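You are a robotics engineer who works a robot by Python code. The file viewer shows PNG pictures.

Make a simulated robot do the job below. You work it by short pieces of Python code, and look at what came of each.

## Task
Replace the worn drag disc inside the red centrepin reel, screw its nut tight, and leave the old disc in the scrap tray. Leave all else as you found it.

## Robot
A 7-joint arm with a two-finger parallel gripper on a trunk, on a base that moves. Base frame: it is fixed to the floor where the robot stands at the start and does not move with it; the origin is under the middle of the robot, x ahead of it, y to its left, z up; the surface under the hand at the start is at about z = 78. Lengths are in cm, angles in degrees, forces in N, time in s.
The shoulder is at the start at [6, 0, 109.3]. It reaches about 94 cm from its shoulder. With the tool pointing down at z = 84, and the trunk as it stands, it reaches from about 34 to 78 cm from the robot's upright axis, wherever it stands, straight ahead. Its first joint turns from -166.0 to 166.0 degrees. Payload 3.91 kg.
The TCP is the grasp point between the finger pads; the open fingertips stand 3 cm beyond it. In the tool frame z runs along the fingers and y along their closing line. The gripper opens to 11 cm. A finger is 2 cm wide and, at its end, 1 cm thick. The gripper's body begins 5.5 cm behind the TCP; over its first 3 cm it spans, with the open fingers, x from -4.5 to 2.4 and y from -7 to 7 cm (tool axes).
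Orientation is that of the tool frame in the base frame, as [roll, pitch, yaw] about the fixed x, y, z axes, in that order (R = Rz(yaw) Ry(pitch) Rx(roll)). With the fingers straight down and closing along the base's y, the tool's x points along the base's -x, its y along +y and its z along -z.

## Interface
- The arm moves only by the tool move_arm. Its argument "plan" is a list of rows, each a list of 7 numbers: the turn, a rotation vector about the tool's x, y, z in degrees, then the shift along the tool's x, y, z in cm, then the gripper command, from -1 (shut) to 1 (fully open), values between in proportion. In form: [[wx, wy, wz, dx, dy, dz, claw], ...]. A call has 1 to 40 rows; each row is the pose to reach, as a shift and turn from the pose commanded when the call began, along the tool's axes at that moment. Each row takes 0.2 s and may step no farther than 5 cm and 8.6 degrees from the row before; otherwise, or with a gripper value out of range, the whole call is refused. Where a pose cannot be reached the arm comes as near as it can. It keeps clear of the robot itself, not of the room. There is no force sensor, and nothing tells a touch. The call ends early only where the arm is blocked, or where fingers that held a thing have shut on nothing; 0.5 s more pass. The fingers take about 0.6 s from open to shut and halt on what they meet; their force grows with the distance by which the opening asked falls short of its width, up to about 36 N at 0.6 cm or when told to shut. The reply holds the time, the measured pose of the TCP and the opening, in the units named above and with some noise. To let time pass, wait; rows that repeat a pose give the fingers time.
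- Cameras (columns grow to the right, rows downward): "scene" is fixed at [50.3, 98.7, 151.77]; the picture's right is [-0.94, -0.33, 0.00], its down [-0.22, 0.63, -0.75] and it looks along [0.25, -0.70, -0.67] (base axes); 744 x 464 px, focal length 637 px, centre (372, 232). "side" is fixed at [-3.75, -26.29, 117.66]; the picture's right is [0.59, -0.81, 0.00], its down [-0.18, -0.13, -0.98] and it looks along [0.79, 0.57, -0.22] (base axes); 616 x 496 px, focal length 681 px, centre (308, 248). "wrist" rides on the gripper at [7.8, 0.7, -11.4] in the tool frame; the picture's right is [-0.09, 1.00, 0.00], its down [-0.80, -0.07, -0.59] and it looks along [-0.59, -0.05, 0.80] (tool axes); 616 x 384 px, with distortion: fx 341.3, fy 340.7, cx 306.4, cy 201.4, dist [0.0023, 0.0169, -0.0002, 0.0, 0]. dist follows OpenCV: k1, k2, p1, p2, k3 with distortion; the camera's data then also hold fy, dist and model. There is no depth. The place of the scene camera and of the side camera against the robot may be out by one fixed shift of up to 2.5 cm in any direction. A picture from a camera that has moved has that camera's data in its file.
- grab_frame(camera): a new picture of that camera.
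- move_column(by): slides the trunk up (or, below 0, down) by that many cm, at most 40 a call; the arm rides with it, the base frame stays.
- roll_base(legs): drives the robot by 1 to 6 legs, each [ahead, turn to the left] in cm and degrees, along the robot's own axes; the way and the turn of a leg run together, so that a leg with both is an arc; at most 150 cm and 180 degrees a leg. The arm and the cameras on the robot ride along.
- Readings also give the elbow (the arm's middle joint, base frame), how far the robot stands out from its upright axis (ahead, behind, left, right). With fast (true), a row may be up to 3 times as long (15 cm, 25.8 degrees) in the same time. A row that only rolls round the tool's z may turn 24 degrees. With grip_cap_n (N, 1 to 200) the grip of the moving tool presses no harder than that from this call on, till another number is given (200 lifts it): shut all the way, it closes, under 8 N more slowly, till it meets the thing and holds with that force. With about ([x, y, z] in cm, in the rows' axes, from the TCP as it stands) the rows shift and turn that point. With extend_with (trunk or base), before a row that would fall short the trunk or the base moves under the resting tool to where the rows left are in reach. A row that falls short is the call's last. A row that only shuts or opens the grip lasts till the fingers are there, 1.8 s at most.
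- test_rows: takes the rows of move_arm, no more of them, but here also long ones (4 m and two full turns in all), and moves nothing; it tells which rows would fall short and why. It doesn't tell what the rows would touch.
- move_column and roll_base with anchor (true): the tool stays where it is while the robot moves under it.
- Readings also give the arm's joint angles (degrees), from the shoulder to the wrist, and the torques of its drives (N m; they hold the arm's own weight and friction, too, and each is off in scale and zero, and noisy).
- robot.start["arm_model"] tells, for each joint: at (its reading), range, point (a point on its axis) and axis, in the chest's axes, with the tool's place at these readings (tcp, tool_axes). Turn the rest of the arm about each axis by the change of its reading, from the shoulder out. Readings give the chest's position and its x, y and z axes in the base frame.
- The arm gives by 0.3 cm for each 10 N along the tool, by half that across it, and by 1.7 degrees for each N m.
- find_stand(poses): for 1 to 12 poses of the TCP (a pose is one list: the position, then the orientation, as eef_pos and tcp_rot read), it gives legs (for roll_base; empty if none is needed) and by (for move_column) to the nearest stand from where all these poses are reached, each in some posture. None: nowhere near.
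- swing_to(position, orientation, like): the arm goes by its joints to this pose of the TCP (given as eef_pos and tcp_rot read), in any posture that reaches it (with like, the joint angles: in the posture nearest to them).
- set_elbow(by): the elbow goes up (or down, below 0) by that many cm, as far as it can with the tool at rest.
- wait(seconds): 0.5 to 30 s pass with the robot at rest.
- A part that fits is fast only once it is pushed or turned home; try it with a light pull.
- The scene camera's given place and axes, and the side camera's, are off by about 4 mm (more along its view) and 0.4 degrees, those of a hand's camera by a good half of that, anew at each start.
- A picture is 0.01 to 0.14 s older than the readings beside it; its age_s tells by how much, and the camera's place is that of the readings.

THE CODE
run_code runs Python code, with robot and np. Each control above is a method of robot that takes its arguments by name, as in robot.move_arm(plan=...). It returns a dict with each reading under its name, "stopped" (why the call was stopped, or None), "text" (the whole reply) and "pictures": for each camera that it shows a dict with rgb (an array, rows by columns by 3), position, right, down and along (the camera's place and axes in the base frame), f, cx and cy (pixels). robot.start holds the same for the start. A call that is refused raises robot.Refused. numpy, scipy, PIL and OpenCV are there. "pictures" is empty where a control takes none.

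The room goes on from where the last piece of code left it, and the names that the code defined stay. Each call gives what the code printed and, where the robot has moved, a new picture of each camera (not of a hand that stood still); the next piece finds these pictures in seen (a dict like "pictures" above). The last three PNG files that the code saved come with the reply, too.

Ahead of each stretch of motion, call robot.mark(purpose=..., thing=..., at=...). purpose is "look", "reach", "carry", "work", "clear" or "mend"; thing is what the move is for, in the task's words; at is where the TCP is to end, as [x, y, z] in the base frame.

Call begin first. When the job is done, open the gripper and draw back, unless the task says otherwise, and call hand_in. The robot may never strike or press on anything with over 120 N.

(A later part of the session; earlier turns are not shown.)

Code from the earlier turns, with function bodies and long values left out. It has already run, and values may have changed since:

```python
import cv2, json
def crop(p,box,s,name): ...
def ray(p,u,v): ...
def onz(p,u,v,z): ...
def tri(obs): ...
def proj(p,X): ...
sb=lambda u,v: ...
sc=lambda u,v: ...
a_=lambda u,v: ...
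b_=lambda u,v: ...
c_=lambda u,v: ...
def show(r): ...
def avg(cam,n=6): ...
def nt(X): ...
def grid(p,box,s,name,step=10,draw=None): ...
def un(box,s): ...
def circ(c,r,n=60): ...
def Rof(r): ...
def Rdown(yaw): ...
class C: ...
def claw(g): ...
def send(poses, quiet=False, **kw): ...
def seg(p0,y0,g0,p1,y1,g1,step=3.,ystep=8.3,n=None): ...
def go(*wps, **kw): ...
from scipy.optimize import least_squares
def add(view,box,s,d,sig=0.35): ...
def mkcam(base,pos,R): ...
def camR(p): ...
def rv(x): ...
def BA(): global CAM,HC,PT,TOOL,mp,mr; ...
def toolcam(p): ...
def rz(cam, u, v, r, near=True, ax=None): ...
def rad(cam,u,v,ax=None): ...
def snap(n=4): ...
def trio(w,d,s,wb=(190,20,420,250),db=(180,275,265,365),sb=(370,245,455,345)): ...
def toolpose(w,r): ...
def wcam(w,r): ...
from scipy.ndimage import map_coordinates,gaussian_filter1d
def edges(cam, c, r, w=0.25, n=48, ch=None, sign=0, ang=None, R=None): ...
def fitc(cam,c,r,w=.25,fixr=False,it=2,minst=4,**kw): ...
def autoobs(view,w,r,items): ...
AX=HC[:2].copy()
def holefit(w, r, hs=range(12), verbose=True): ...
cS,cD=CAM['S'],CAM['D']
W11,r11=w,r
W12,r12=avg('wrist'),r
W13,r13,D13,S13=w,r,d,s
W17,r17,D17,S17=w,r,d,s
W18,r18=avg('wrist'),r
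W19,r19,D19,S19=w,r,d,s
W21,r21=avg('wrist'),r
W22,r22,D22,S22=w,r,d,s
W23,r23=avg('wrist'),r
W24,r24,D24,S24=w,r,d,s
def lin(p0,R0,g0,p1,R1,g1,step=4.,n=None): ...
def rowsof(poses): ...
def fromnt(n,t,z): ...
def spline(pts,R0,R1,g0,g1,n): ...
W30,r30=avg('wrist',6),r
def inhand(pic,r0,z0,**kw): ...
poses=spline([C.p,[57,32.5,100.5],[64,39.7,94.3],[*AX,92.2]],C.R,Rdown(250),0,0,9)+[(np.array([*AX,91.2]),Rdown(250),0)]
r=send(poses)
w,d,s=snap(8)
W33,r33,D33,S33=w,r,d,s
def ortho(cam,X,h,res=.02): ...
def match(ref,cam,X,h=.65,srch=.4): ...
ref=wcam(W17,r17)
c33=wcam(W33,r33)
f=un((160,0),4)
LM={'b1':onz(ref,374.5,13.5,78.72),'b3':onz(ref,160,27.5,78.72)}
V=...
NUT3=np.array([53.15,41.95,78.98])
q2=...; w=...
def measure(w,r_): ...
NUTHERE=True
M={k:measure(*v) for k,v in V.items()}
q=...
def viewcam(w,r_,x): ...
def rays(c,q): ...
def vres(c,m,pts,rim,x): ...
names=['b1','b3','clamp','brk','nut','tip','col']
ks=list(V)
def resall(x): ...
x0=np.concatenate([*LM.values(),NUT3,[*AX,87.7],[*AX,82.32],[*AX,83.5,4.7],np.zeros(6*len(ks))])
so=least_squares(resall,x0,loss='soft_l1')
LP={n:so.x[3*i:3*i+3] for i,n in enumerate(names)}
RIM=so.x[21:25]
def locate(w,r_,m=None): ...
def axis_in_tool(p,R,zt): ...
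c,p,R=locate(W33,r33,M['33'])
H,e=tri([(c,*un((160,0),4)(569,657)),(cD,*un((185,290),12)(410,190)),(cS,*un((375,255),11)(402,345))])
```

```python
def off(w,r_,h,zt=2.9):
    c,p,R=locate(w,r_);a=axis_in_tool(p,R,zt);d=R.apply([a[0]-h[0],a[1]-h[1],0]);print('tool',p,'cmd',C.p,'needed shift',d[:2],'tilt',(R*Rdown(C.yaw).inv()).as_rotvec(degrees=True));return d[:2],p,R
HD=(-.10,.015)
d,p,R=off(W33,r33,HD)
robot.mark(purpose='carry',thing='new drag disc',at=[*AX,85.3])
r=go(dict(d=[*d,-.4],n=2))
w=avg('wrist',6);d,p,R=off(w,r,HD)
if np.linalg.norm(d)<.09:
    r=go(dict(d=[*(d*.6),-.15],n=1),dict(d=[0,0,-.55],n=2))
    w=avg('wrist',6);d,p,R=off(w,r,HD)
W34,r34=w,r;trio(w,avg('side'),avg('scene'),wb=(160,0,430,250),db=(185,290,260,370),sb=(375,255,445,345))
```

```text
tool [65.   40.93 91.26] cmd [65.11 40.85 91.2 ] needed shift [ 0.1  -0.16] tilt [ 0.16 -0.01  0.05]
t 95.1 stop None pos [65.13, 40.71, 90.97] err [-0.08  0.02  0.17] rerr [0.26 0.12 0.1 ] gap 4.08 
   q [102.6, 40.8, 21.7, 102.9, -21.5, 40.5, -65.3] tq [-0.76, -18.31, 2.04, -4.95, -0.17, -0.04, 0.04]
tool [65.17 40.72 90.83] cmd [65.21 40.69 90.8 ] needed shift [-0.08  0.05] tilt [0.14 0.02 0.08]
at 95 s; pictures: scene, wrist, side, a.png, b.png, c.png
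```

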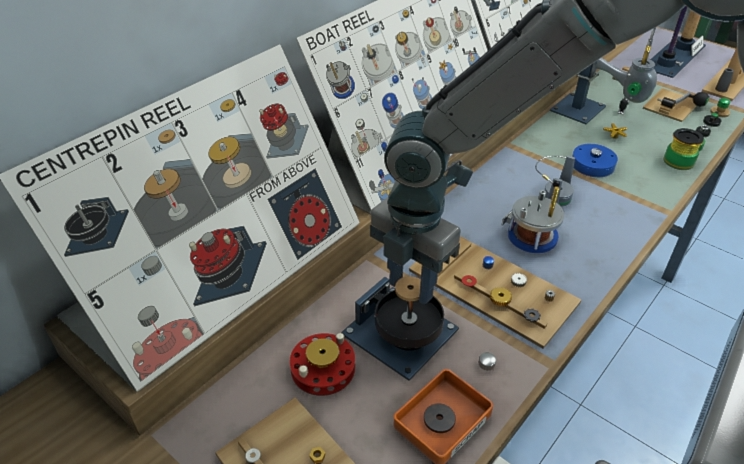

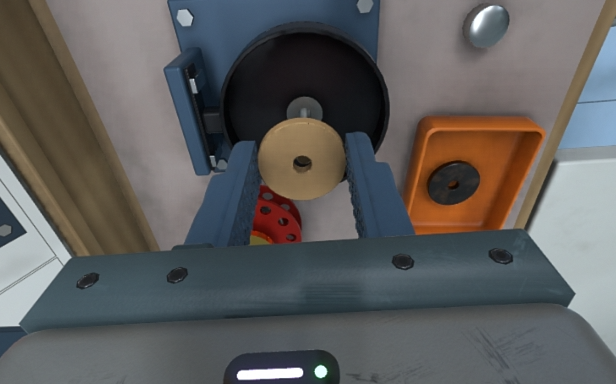

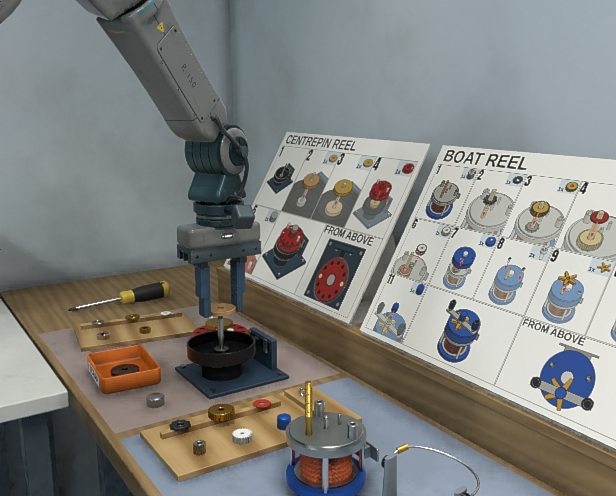

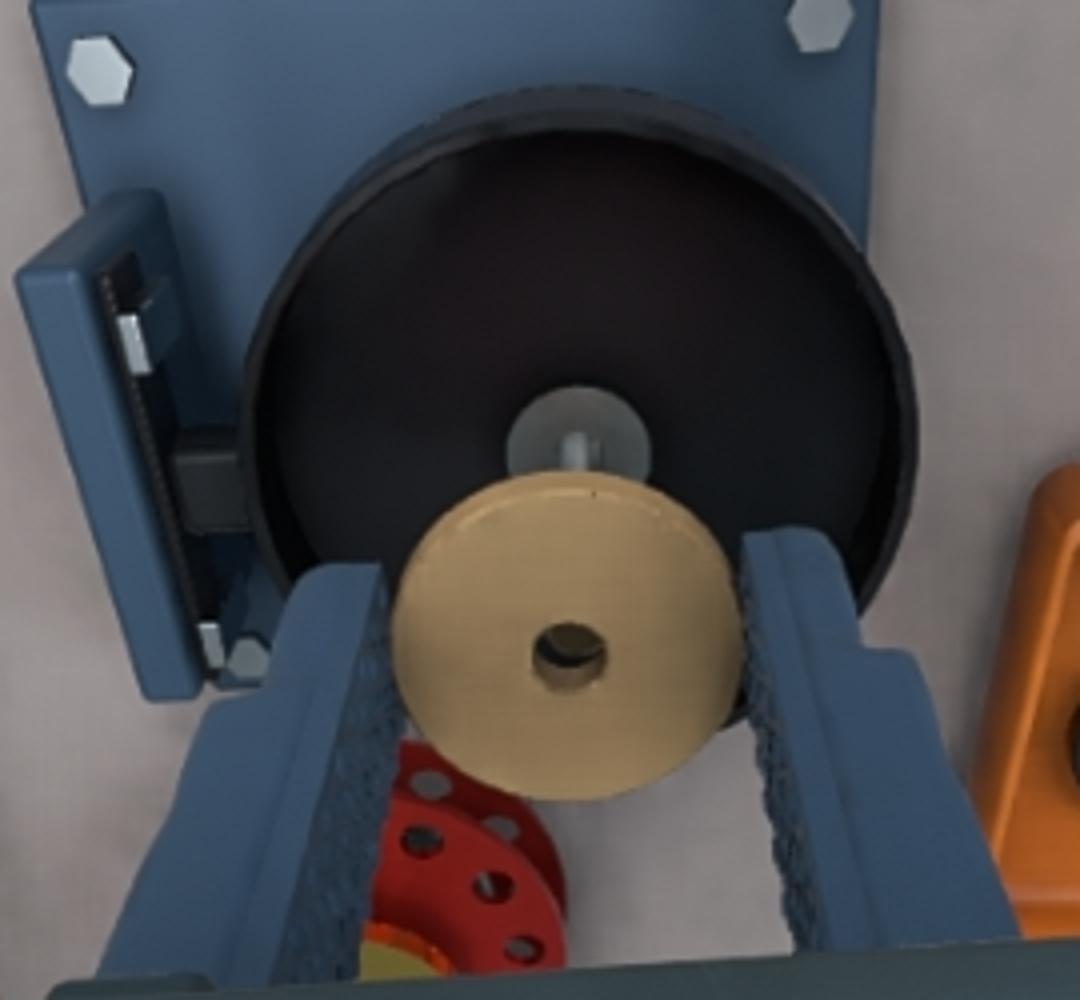

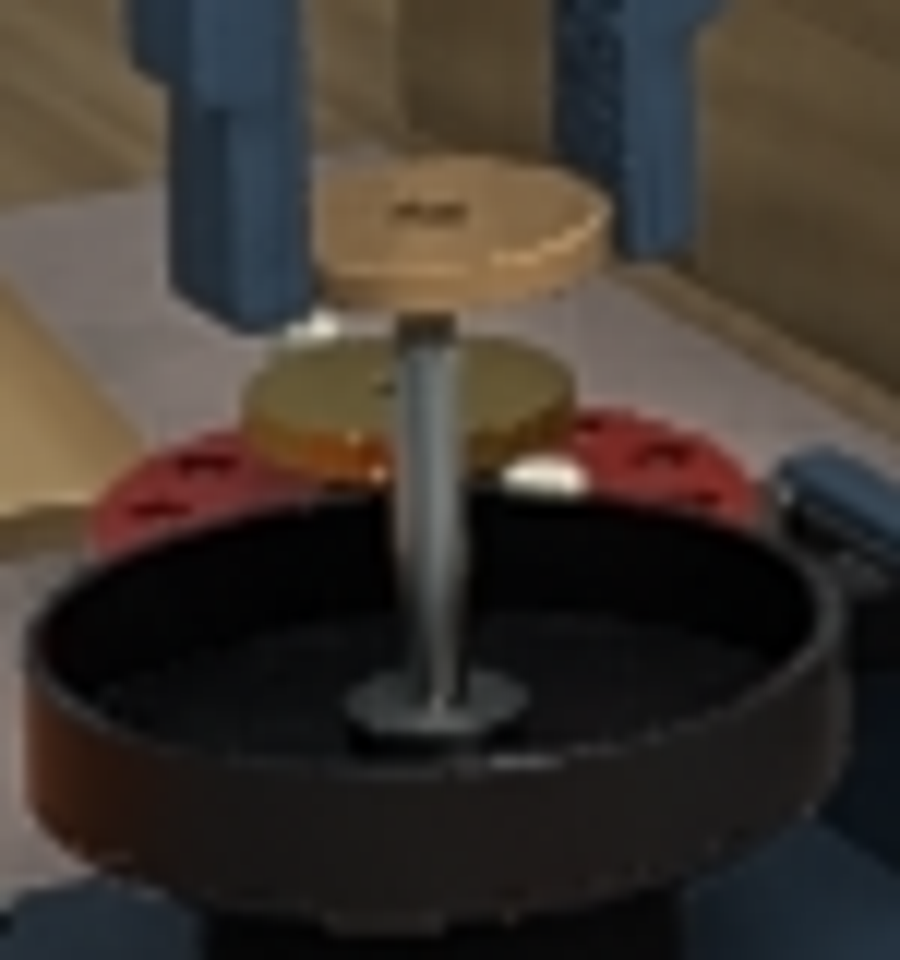

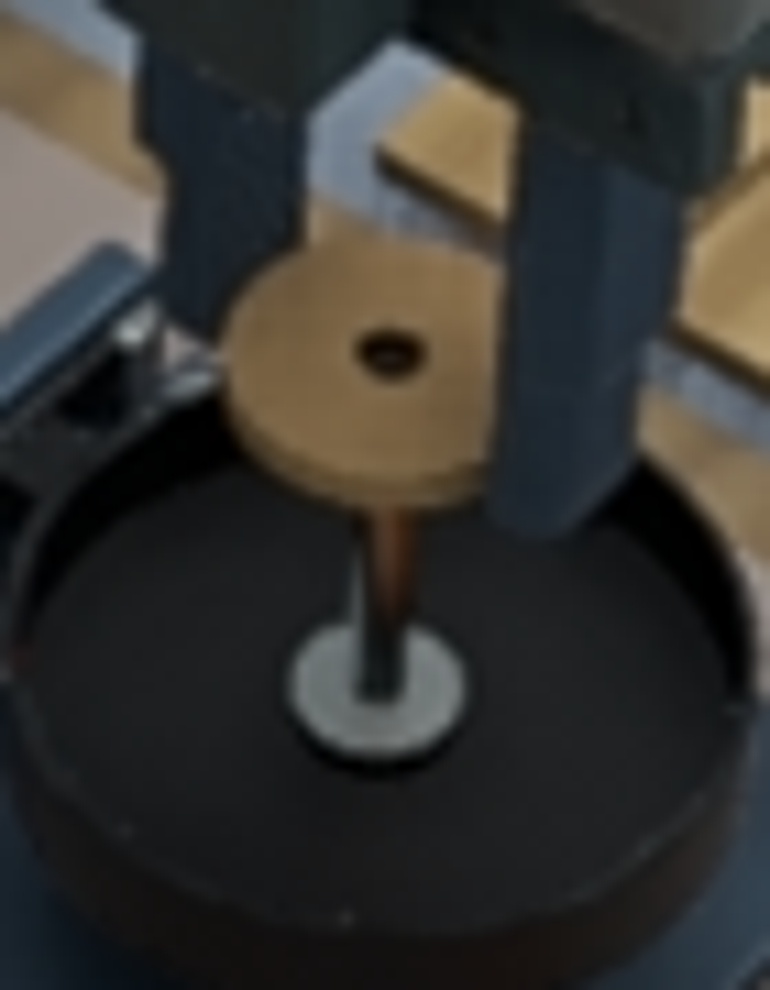

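```python
r=go(dict(d=[*(d*.8),-.08],n=1),dict(d=[0,0,-.6],n=3))
w=avg('wrist',6);d,p,R=off(w,r,HD)
W35,r35=w,r;trio(w,avg('side'),avg('scene'),wb=(220,80,390,230),db=(185,290,260,370),sb=(375,255,445,345))
```

```text
t 96.4 stop None pos [65.09, 40.76, 90.07] err [-0.06  0.03 -0.05] rerr [0.26 0.12 0.1 ] gap 4.08 
   q [102.2, 41.5, 21.3, 103.0, -21.8, 39.6, -65.0] tq [-0.86, -18.4, 2.65, -6.03, -0.09, 0.08, 0.01]
tool [65.16 40.77 90.06] cmd [65.15 40.73 90.12] needed shift [-0.06  0.  ] tilt [0.2  0.03 0.07]
at 96 s; pictures: scene, wrist, side, a.png, b.png, c.png
```

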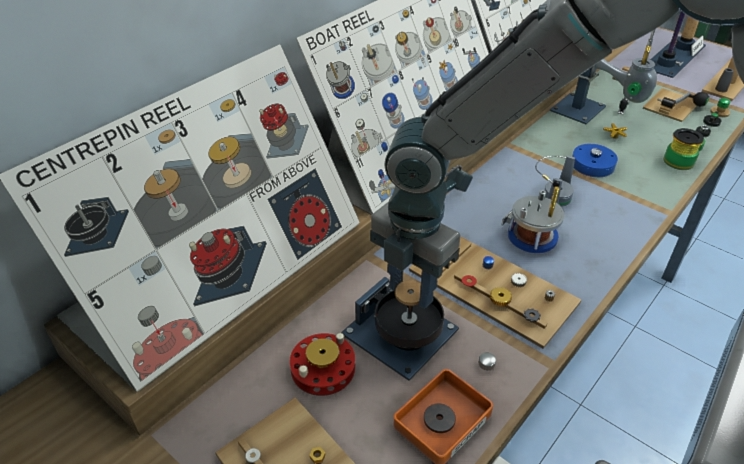

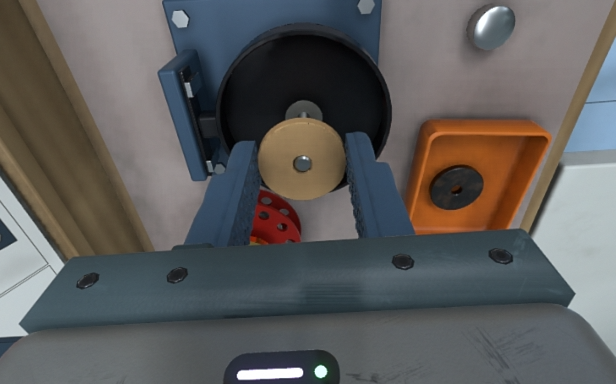

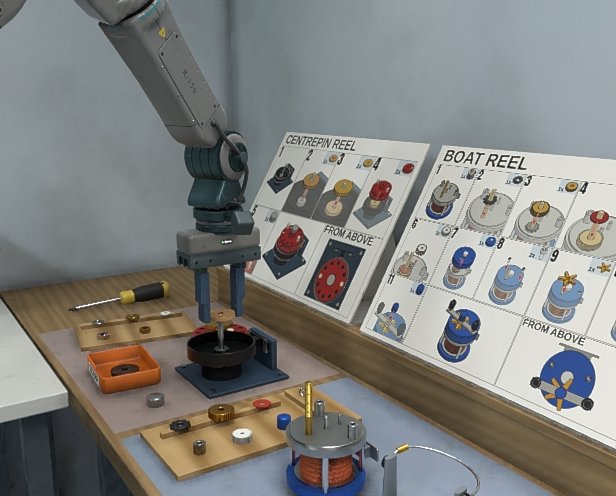

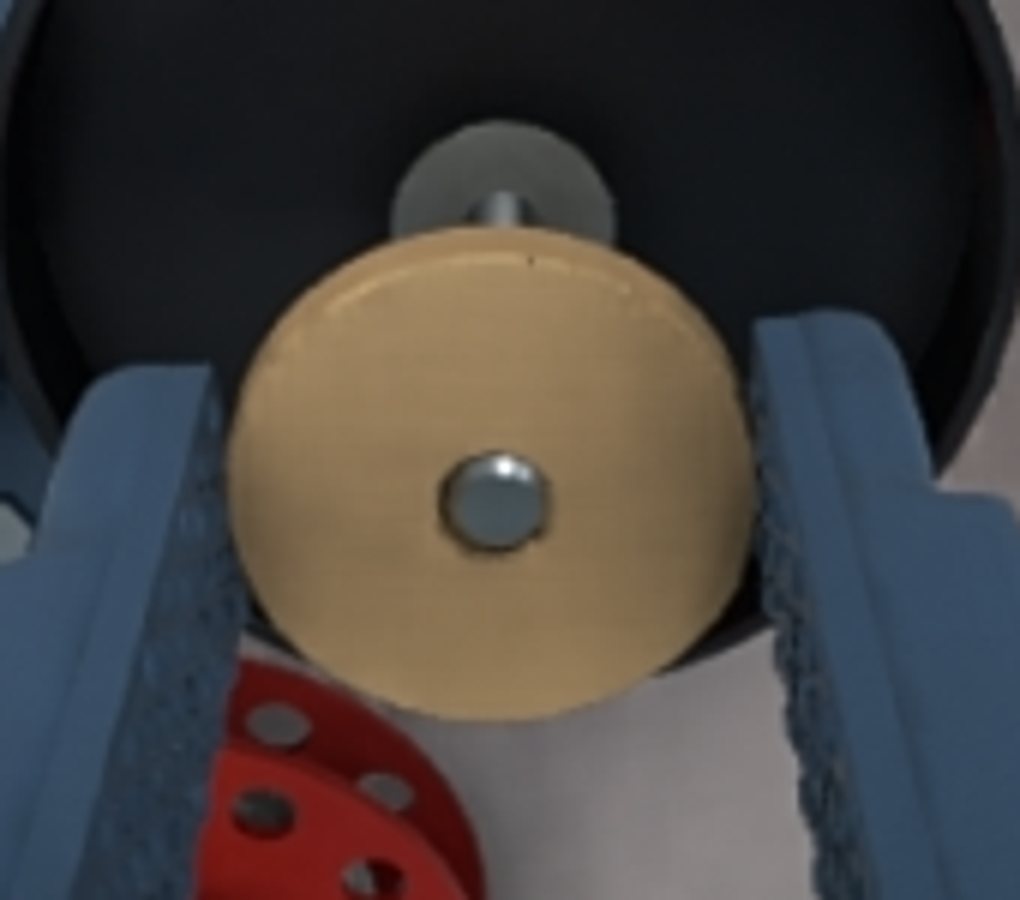

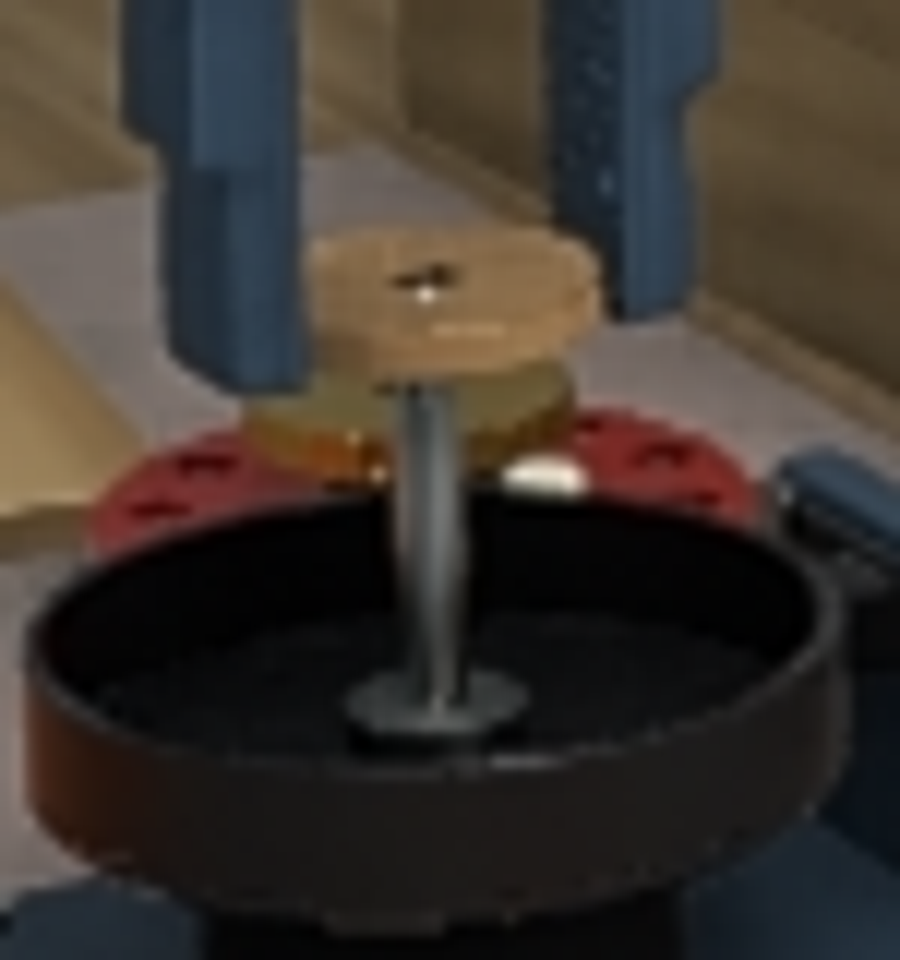

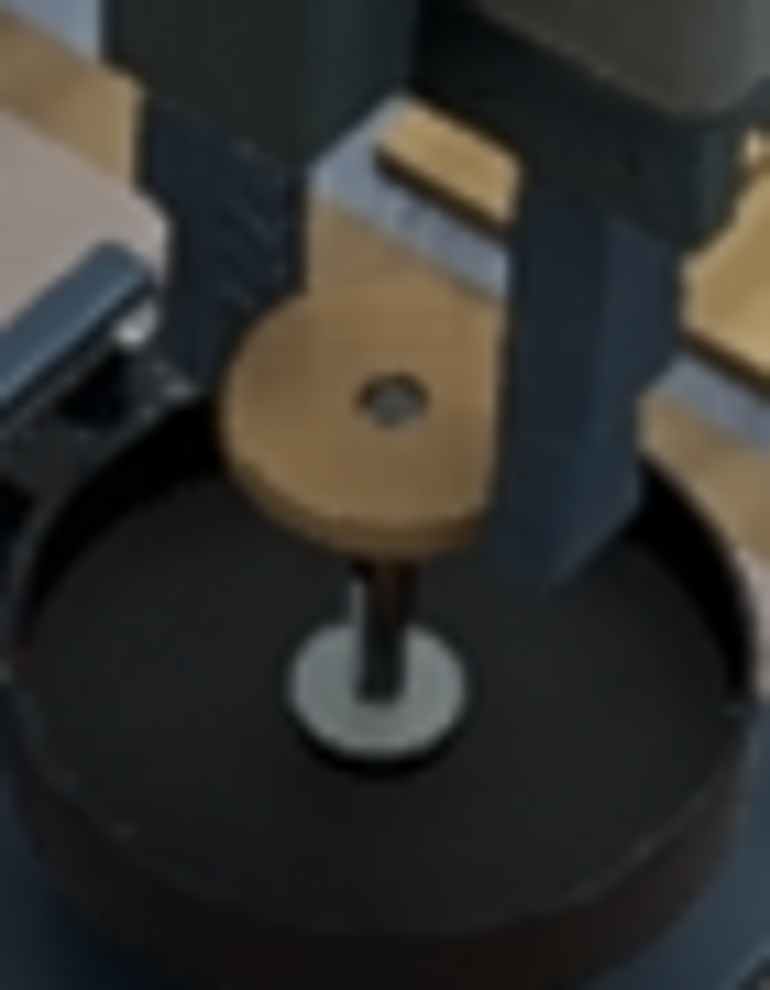

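```python
robot.mark(purpose='work',thing='new drag disc',at=[*AX,85.25])
r=go(dict(d=[-.02,0.01,-4.3],n=5),dict(p=[C.p[0]-.02,C.p[1]+.01,85.0],n=3))
w=avg('wrist',6);d,p,R=off(w,r,HD)
W36,r36=w,r;trio(w,avg('side'),avg('scene'),wb=(180,20,430,250),db=(175,290,270,390),sb=(375,255,445,345))
```

```text
t 98.3 stop None pos [65.0, 40.85, 85.41] err [-0.13  0.11  0.41] rerr [0.13 0.06 0.1 ] gap 4.08 
   q [101.1, 46.8, 19.7, 102.9, -25.3, 34.7, -62.3] tq [1.32, -17.31, 0.08, -3.34, -0.59, 0.2, -0.01]
tool [65.12 40.75 85.27] cmd [65.13 40.74 85.  ] needed shift [-0.03  0.02] tilt [ 0.01 -0.1   0.14]
at 98 s; pictures: scene, wrist, side, a.png, b.png, c.png
```

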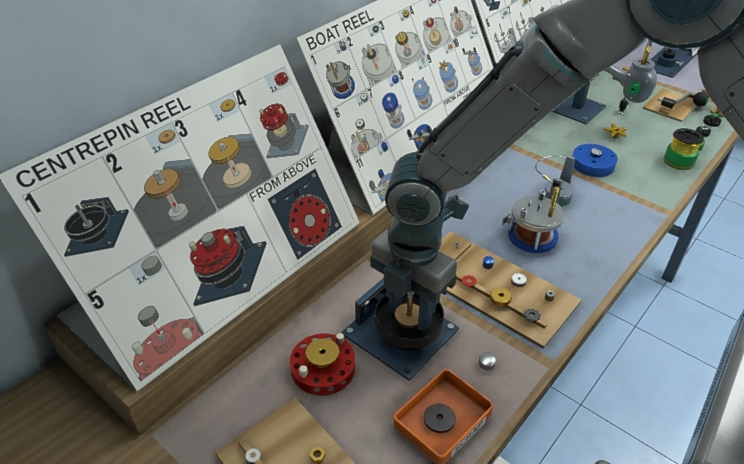

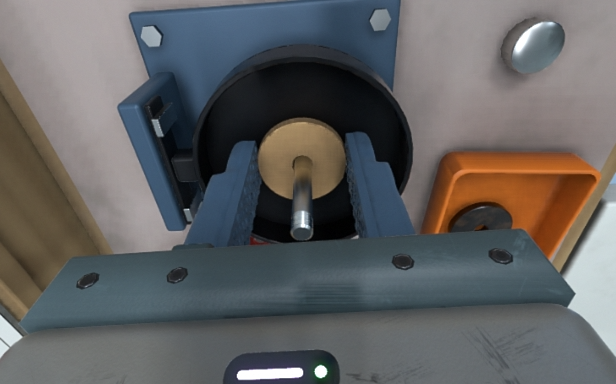

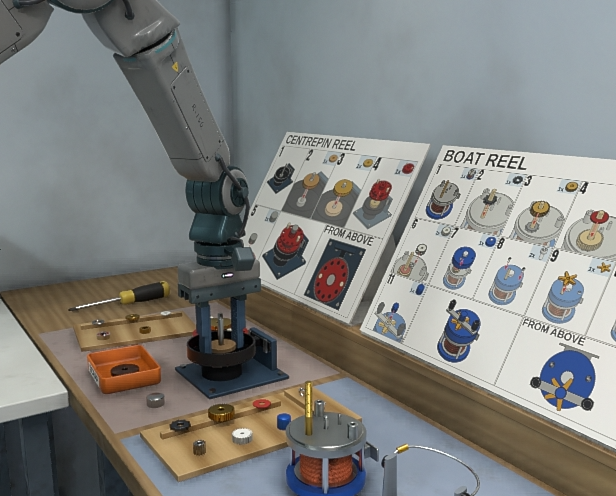

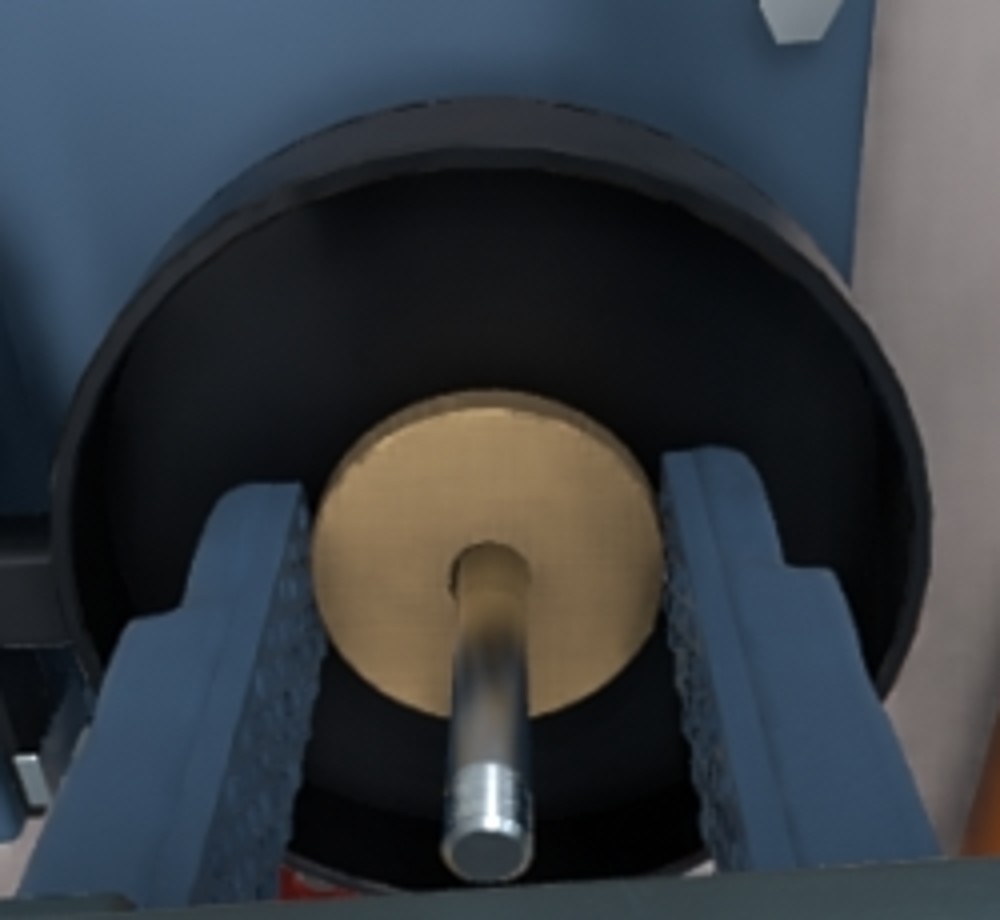

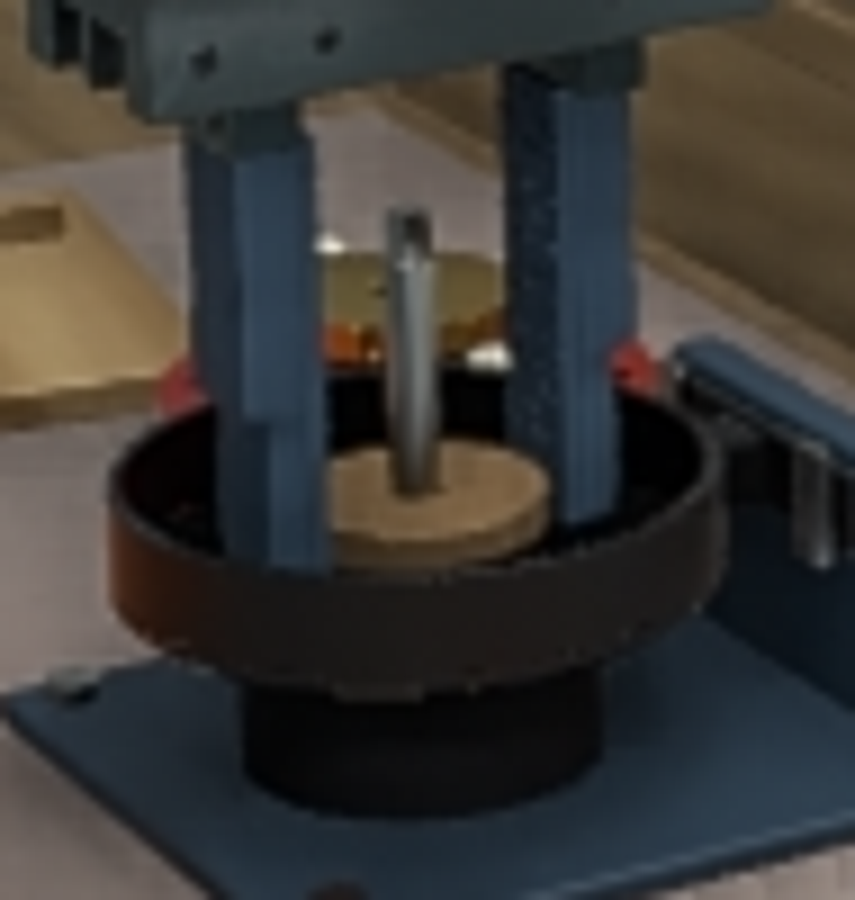

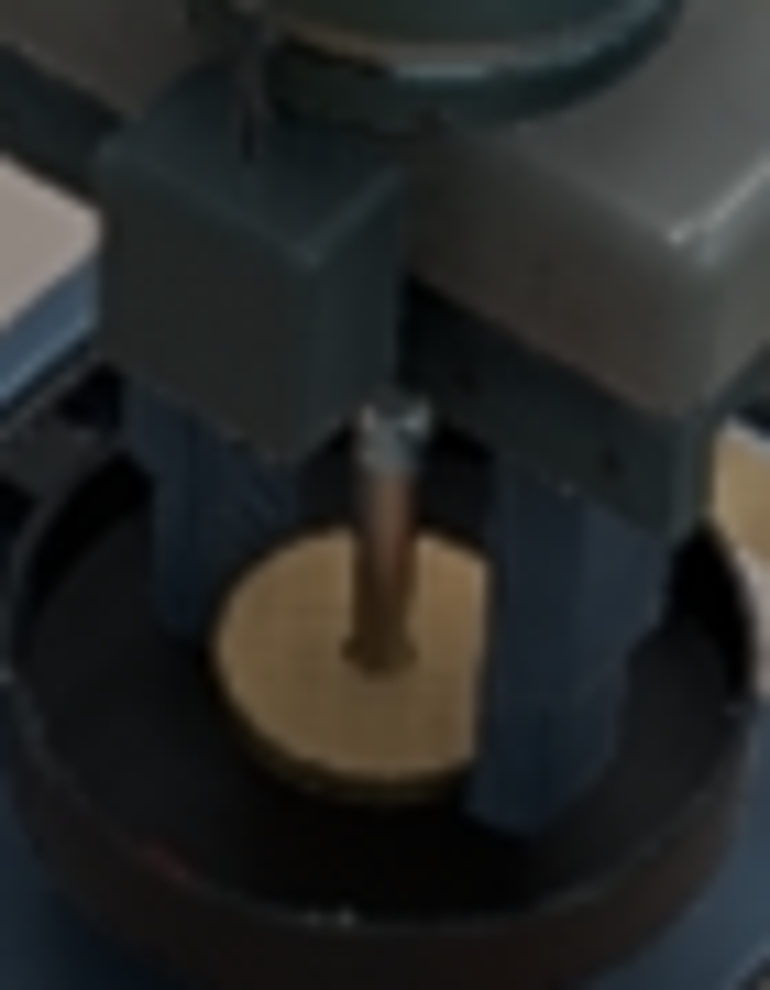

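```python
robot.mark(purpose='clear',thing='new drag disc',at=[*AX,85.25])
r=go(dict(d=[0,0,.2],gap=5.4,n=1),dict(n=1))
PLP=np.array([74.72,50.31])
robot.mark(purpose='reach',thing='brass plate over the drag disc',at=[*PLP,84.2])
r=go(dict(d=[0,0,1.5],n=1),dict(p=[*AX,90.8],gap=5.7,n=2),dict(p=[66,41.7,92.2],n=1),dict(p=[73,48.6,91],n=3),dict(p=[*PLP,88.3],n=1),dict(p=[*PLP,85.1],n=2))
w,d_,s_=snap(6);W37,r37,D37,S37=w,r,d_,s_;p=toolpose(w,r)[0];print(p)
cc,ni,q=inhand(w,2.273,3.3,w=.35,ch=[-.3,1,-1],sign=-1,it=3);print(cc,ni,'at first grip',inhand(W18,2.273,2.35,w=.2,ch=[1,1,-1],sign=-1)[:2],inhand(W21,2.273,2.3,w=.2,ch=[-.3,1,-1],sign=-1)[:2])
trio(w,d_,s_,wb=(180,20,430,250),db=(175,290,270,390),sb=(365,270,455,360));grid(w,(180,20,430,250),4,'a.png',draw=[(q,(0,255,0))])
```

```text
t 99.0 stop None pos [65.13, 40.67, 85.31] err [ 0.   -0.07  0.11] rerr [ 0.15 -0.16  0.2 ] gap 5.36 
   q [101.2, 46.8, 19.7, 103.0, -25.3, 34.5, -62.3] tq [-0.85, -19.67, 2.21, -4.72, -0.09, -0.11, -0.01]
t 101.4 stop None pos [74.59, 50.19, 85.46] err [-0.13 -0.12  0.36] rerr [ 0.03  0.09 -0.  ] gap 5.69 
   q [88.3, 55.7, 20.6, 82.6, -23.7, 46.1, -55.5] tq [-0.55, -22.61, 3.07, -5.38, -0.03, -0.01, -0.13]
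[74.65 50.19 85.44]
[-0.21 -0.03  3.35] 28 at first grip (array([-0.12,  0.01,  2.4 ]), 40) (array([0.01, 0.04, 2.02]), 29)
at 101 s; pictures: scene, wrist, side, b.png, c.png, a.png
```

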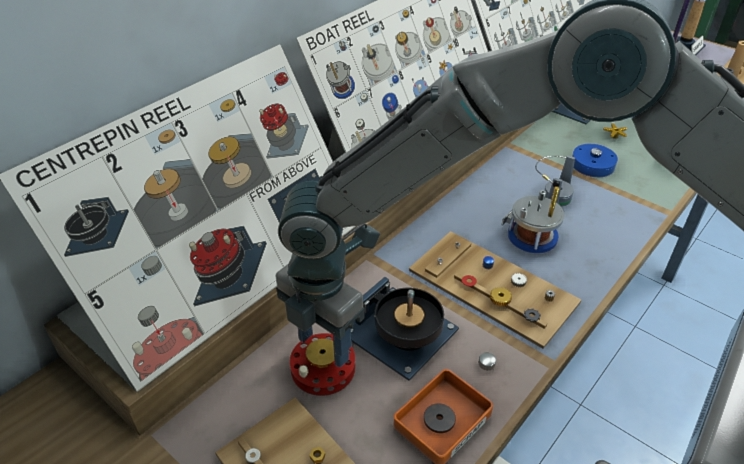

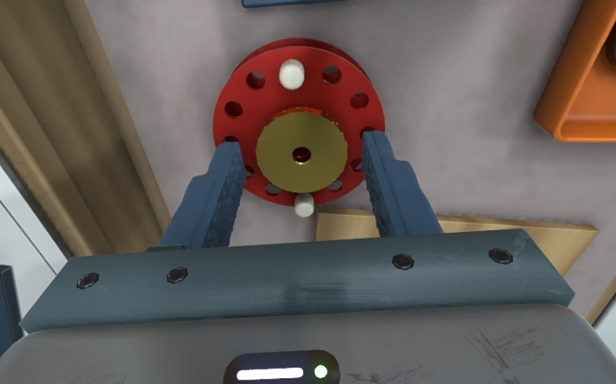

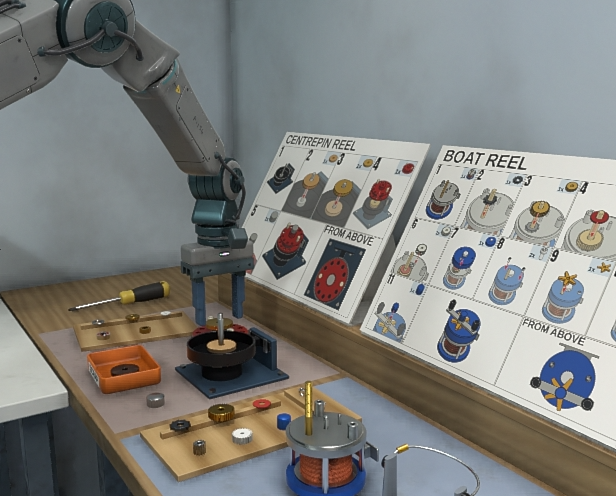

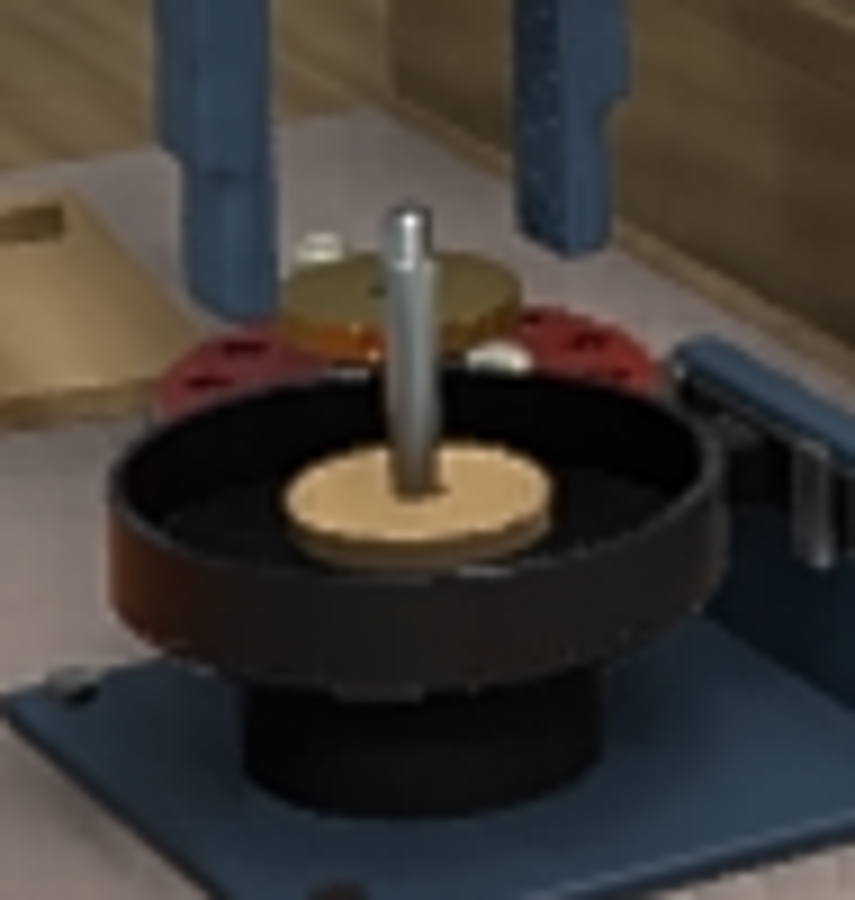

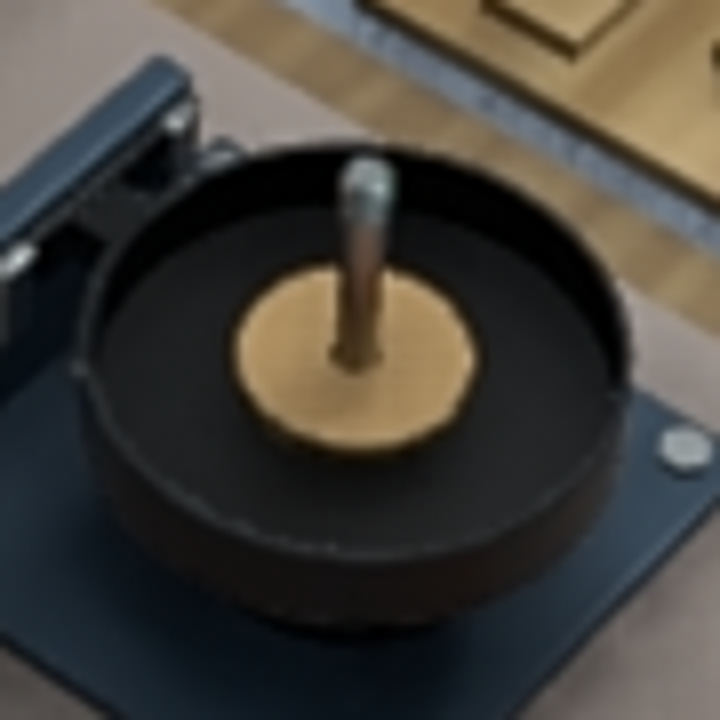

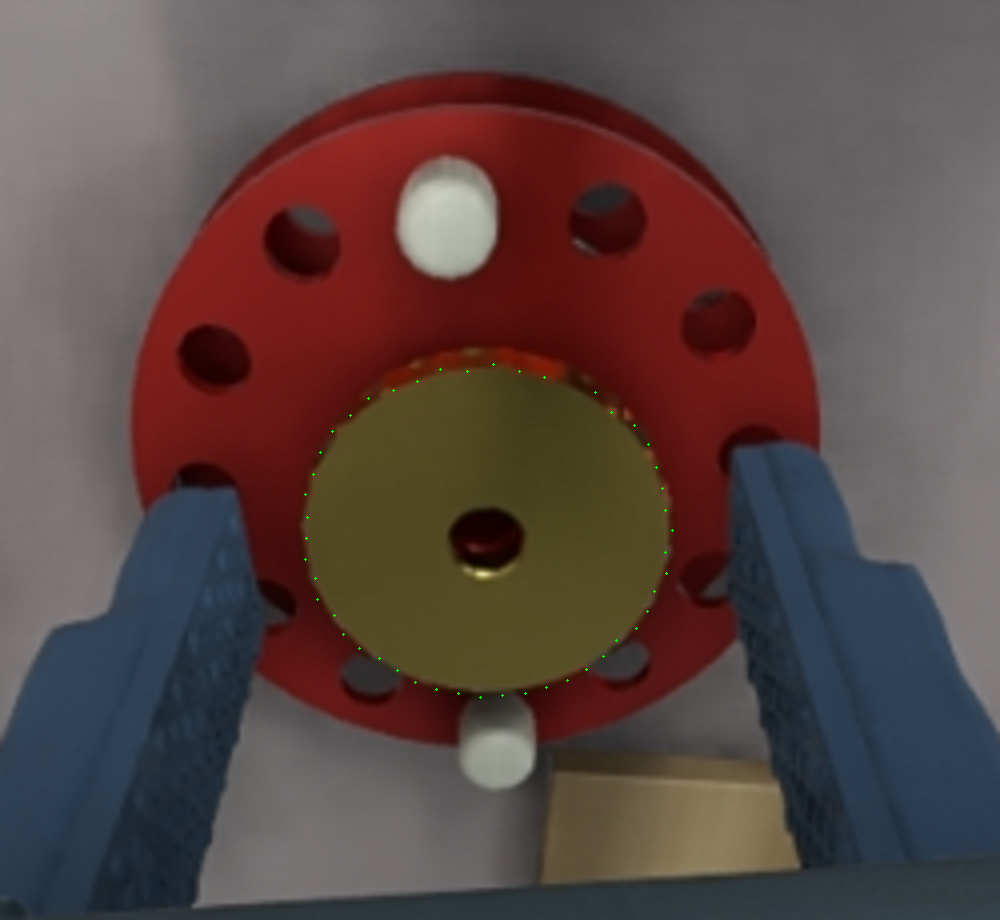

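```python
r=go(dict(d=[.09,.2,-1.12],gap=5.3,n=2),dict(gap=0,n=1))
W38,r38=avg('wrist',6),r;p=toolpose(W38,r)[0];print(p)
if 4.1<r['finger_gap']<4.7:
    robot.mark(purpose='carry',thing='brass plate over the drag disc',at=[*AX,91.1])
    r=go(dict(d=[0,0,1.2],n=1),dict(p=[74,49.6,90.3],n=2),dict(p=[71.5,47,92.4],n=1),dict(p=[66,41.7,92.5],n=2),dict(p=[65.12,40.78,91.9],n=1),dict(p=[65.12,40.78,91.1],n=2))
w,d_,s_=snap(6);W39,r39,D39,S39=w,r,d_,s_
for pic in (W18,W19,W38,W39): print(inhand(pic,2.273,2.35,w=.2,ch=[1,1,-1],sign=-1)[:2],fitc(toolcam(pic),[-.1,0,2.36],2.273,w=.2,ang=(110,250),fixr=True)[:3],fitc(toolcam(pic),[-.1,0,2.36],.45,w=.15,ang=(-100,100),ch=[1,1,1],sign=1,fixr=True)[:3])
off(w,r,(-.1,.01))
trio(w,d_,s_,wb=(180,20,430,250),db=(185,290,260,370),sb=(375,255,445,345))
```

```text
t 103.0 stop None pos [74.88, 50.53, 84.24] err [0.07 0.02 0.26] rerr [0.03 0.09 0.1 ] gap 4.31 
   q [87.7, 57.0, 20.1, 82.1, -23.9, 45.2, -55.2] tq [-0.52, -22.1, 2.53, -5.99, -0.01, 0.11, -0.02]
[74.89 50.49 84.17]
t 105.1 stop None pos [65.19, 40.67, 91.32] err [ 0.07 -0.11  0.22] rerr [ 0.03  0.09 -0.  ] gap 4.31 
   q [103.1, 40.4, 22.6, 102.9, -22.2, 41.1, -64.6] tq [-0.91, -19.33, 2.56, -5.92, -0.11, 0.01, 0.02]
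(array([-0.12,  0.01,  2.4 ]), 40) (array([-0.1 ,  0.01,  2.36]), np.float64(2.273), 43) (array([-0.01,  0.03,  2.36]), np.float64(0.45), 40)
(array([ 0.22, -0.02,  2.1 ]), 22) (array([-0.08,  0.  ,  2.36]), np.float64(2.273), 47) (array([-0.07,  0.03,  2.36]), np.float64(0.45), 48)
(array([0.09, 0.01, 2.39]), 32) (array([0.11, 0.01, 2.36]), np.float64(2.273), 48) (array([0.14, 0.01, 2.36]), np.float64(0.45), 47)
(array([ 0.13, -0.06,  2.44]), 23) (array([0.12, 0.  , 2.36]), np.float64(2.273), 44) (array([ 0.11, -0.01,  2.36]), np.float64(0.45), 38)
tool [65.13 40.77 91.21] cmd [65.12 40.78 91.1 ] needed shift [-0.04  0.01] tilt [0.02 0.08 0.01]
at 105 s; pictures: scene, wrist, side, a.png, b.png, c.png
```

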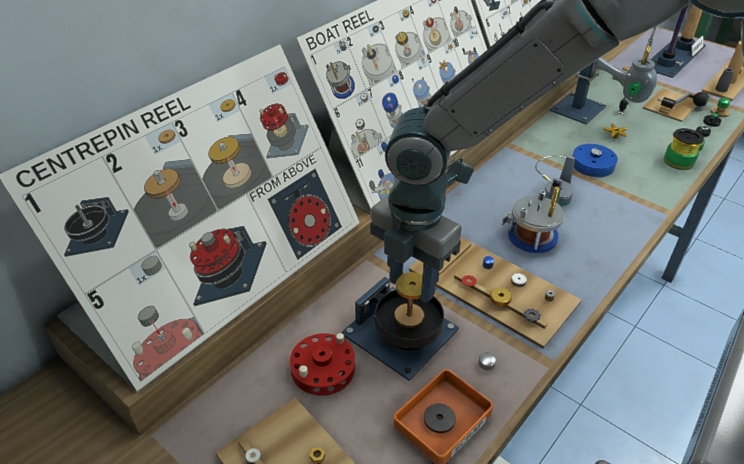

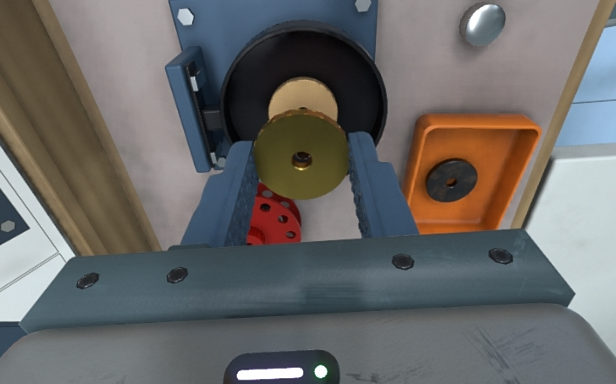

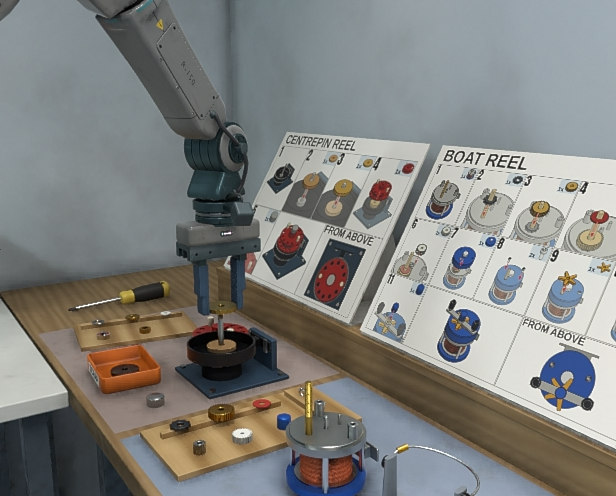

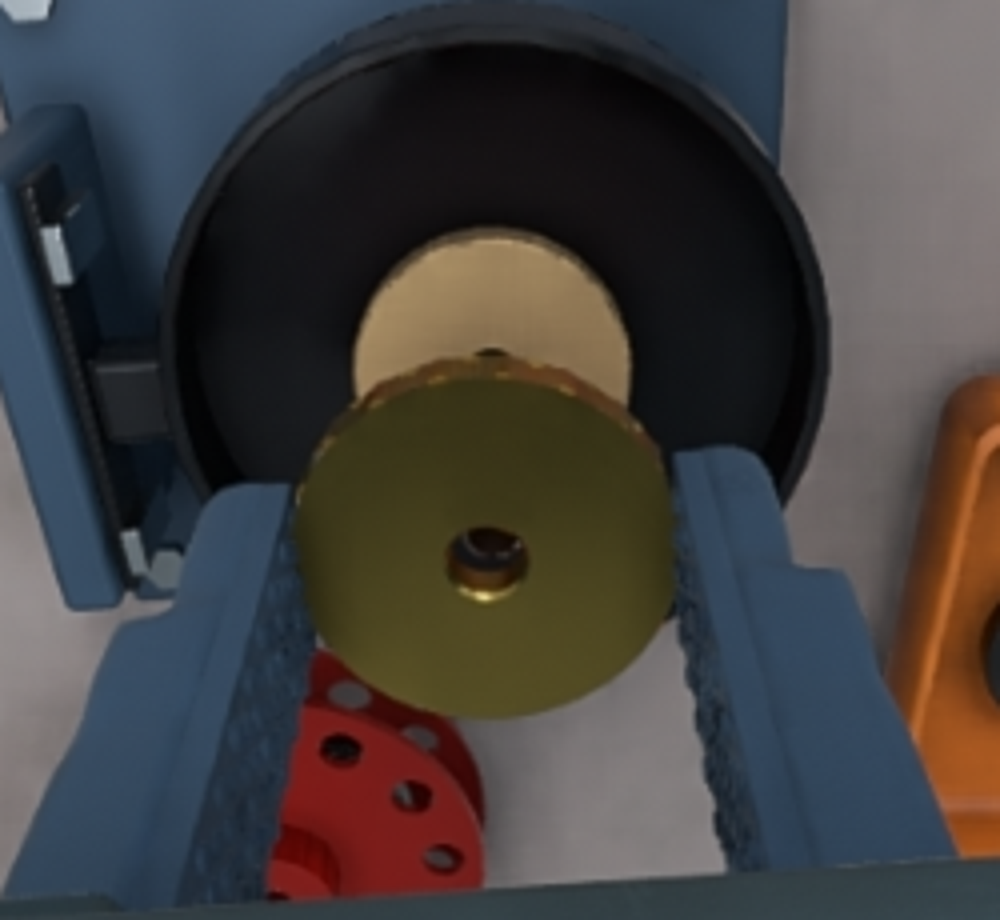

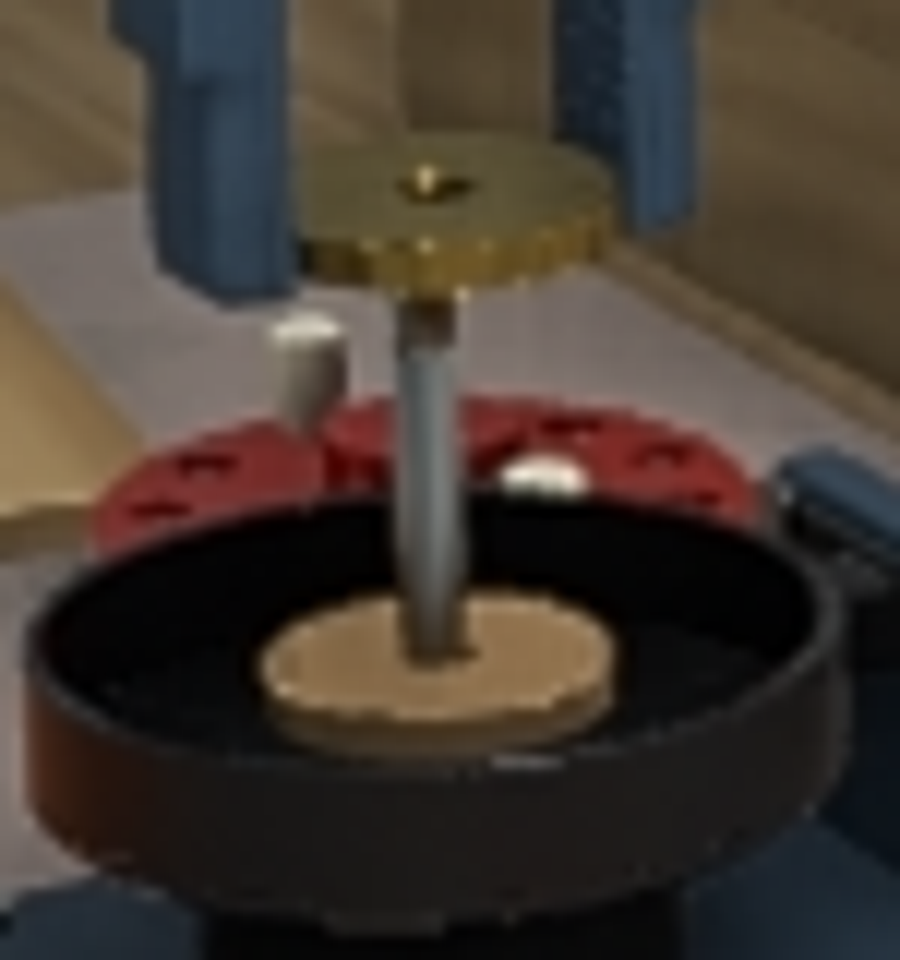

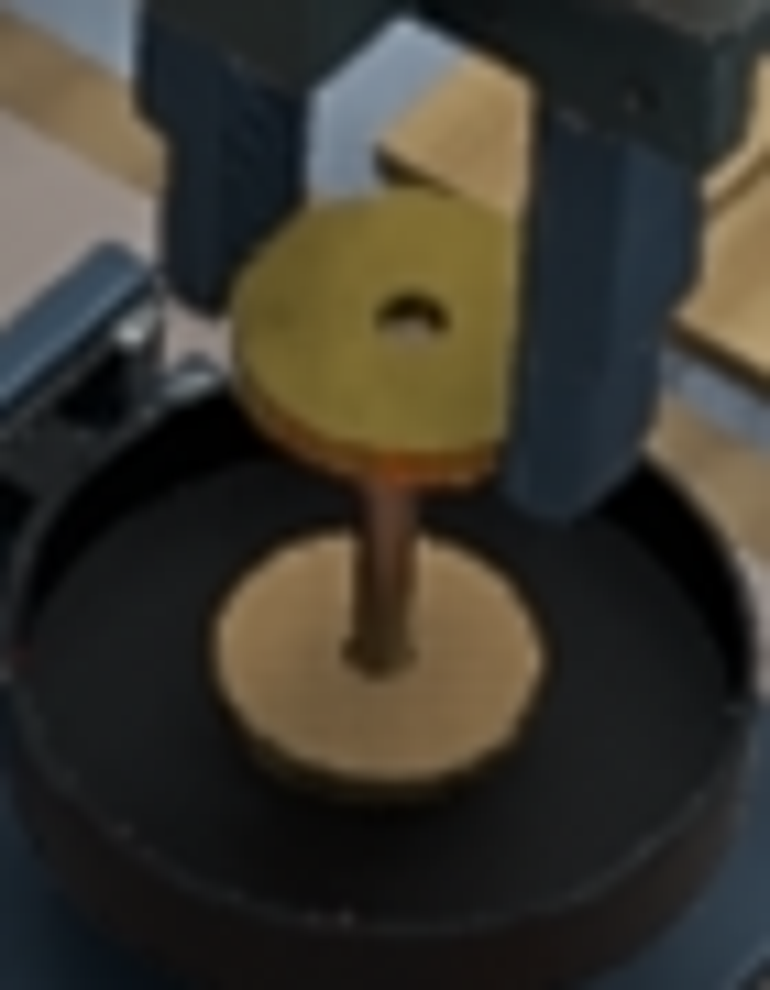

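```python
HP=(.135,.02)
d,p,R=off(W39,r39,HP)
robot.mark(purpose='carry',thing='brass plate over the drag disc',at=[*AX,85.85])
r=go(dict(d=[*d,-.25],n=2))
w=avg('wrist',6);d,p,R=off(w,r,HP)
if np.linalg.norm(d)<.13:
    r=go(dict(d=[*(d*.8),-.08],n=1),dict(d=[0,0,-.65],n=3))
    w=avg('wrist',6);d,p,R=off(w,r,HP)
W40,r40=w,r;trio(w,avg('side'),avg('scene'),wb=(220,80,390,230),db=(185,290,260,370),sb=(375,255,445,345))
```

```text
tool [65.13 40.77 91.21] cmd [65.12 40.78 91.1 ] needed shift [0.05 0.23] tilt [0.02 0.08 0.01]
t 105.9 stop None pos [65.14, 40.84, 91.12] err [-0.03 -0.17  0.27] rerr [0.03 0.09 0.1 ] gap 4.31 
   q [102.7, 40.8, 22.4, 102.9, -22.3, 40.8, -64.3] tq [-0.64, -19.07, 2.62, -5.76, -0.08, 0.08, 0.05]
tool [65.19 40.99 90.92] cmd [65.17 41.01 90.85] needed shift [-0.  0.] tilt [0.02 0.09 0.02]
t 107.0 stop None pos [65.2, 41.01, 90.15] err [0.03 0.   0.03] rerr [0.03 0.09 0.1 ] gap 4.31 
   q [102.4, 41.5, 22.0, 103.0, -22.6, 40.0, -64.1] tq [-0.99, -19.01, 2.72, -5.87, -0.14, -0.02, 0.01]
tool [65.27 40.99 90.06] cmd [65.17 41.01 90.12] needed shift [-0.07  0.01] tilt [0.02 0.42 0.05]
at 107 s; pictures: scene, wrist, side, a.png, b.png, c.png
```

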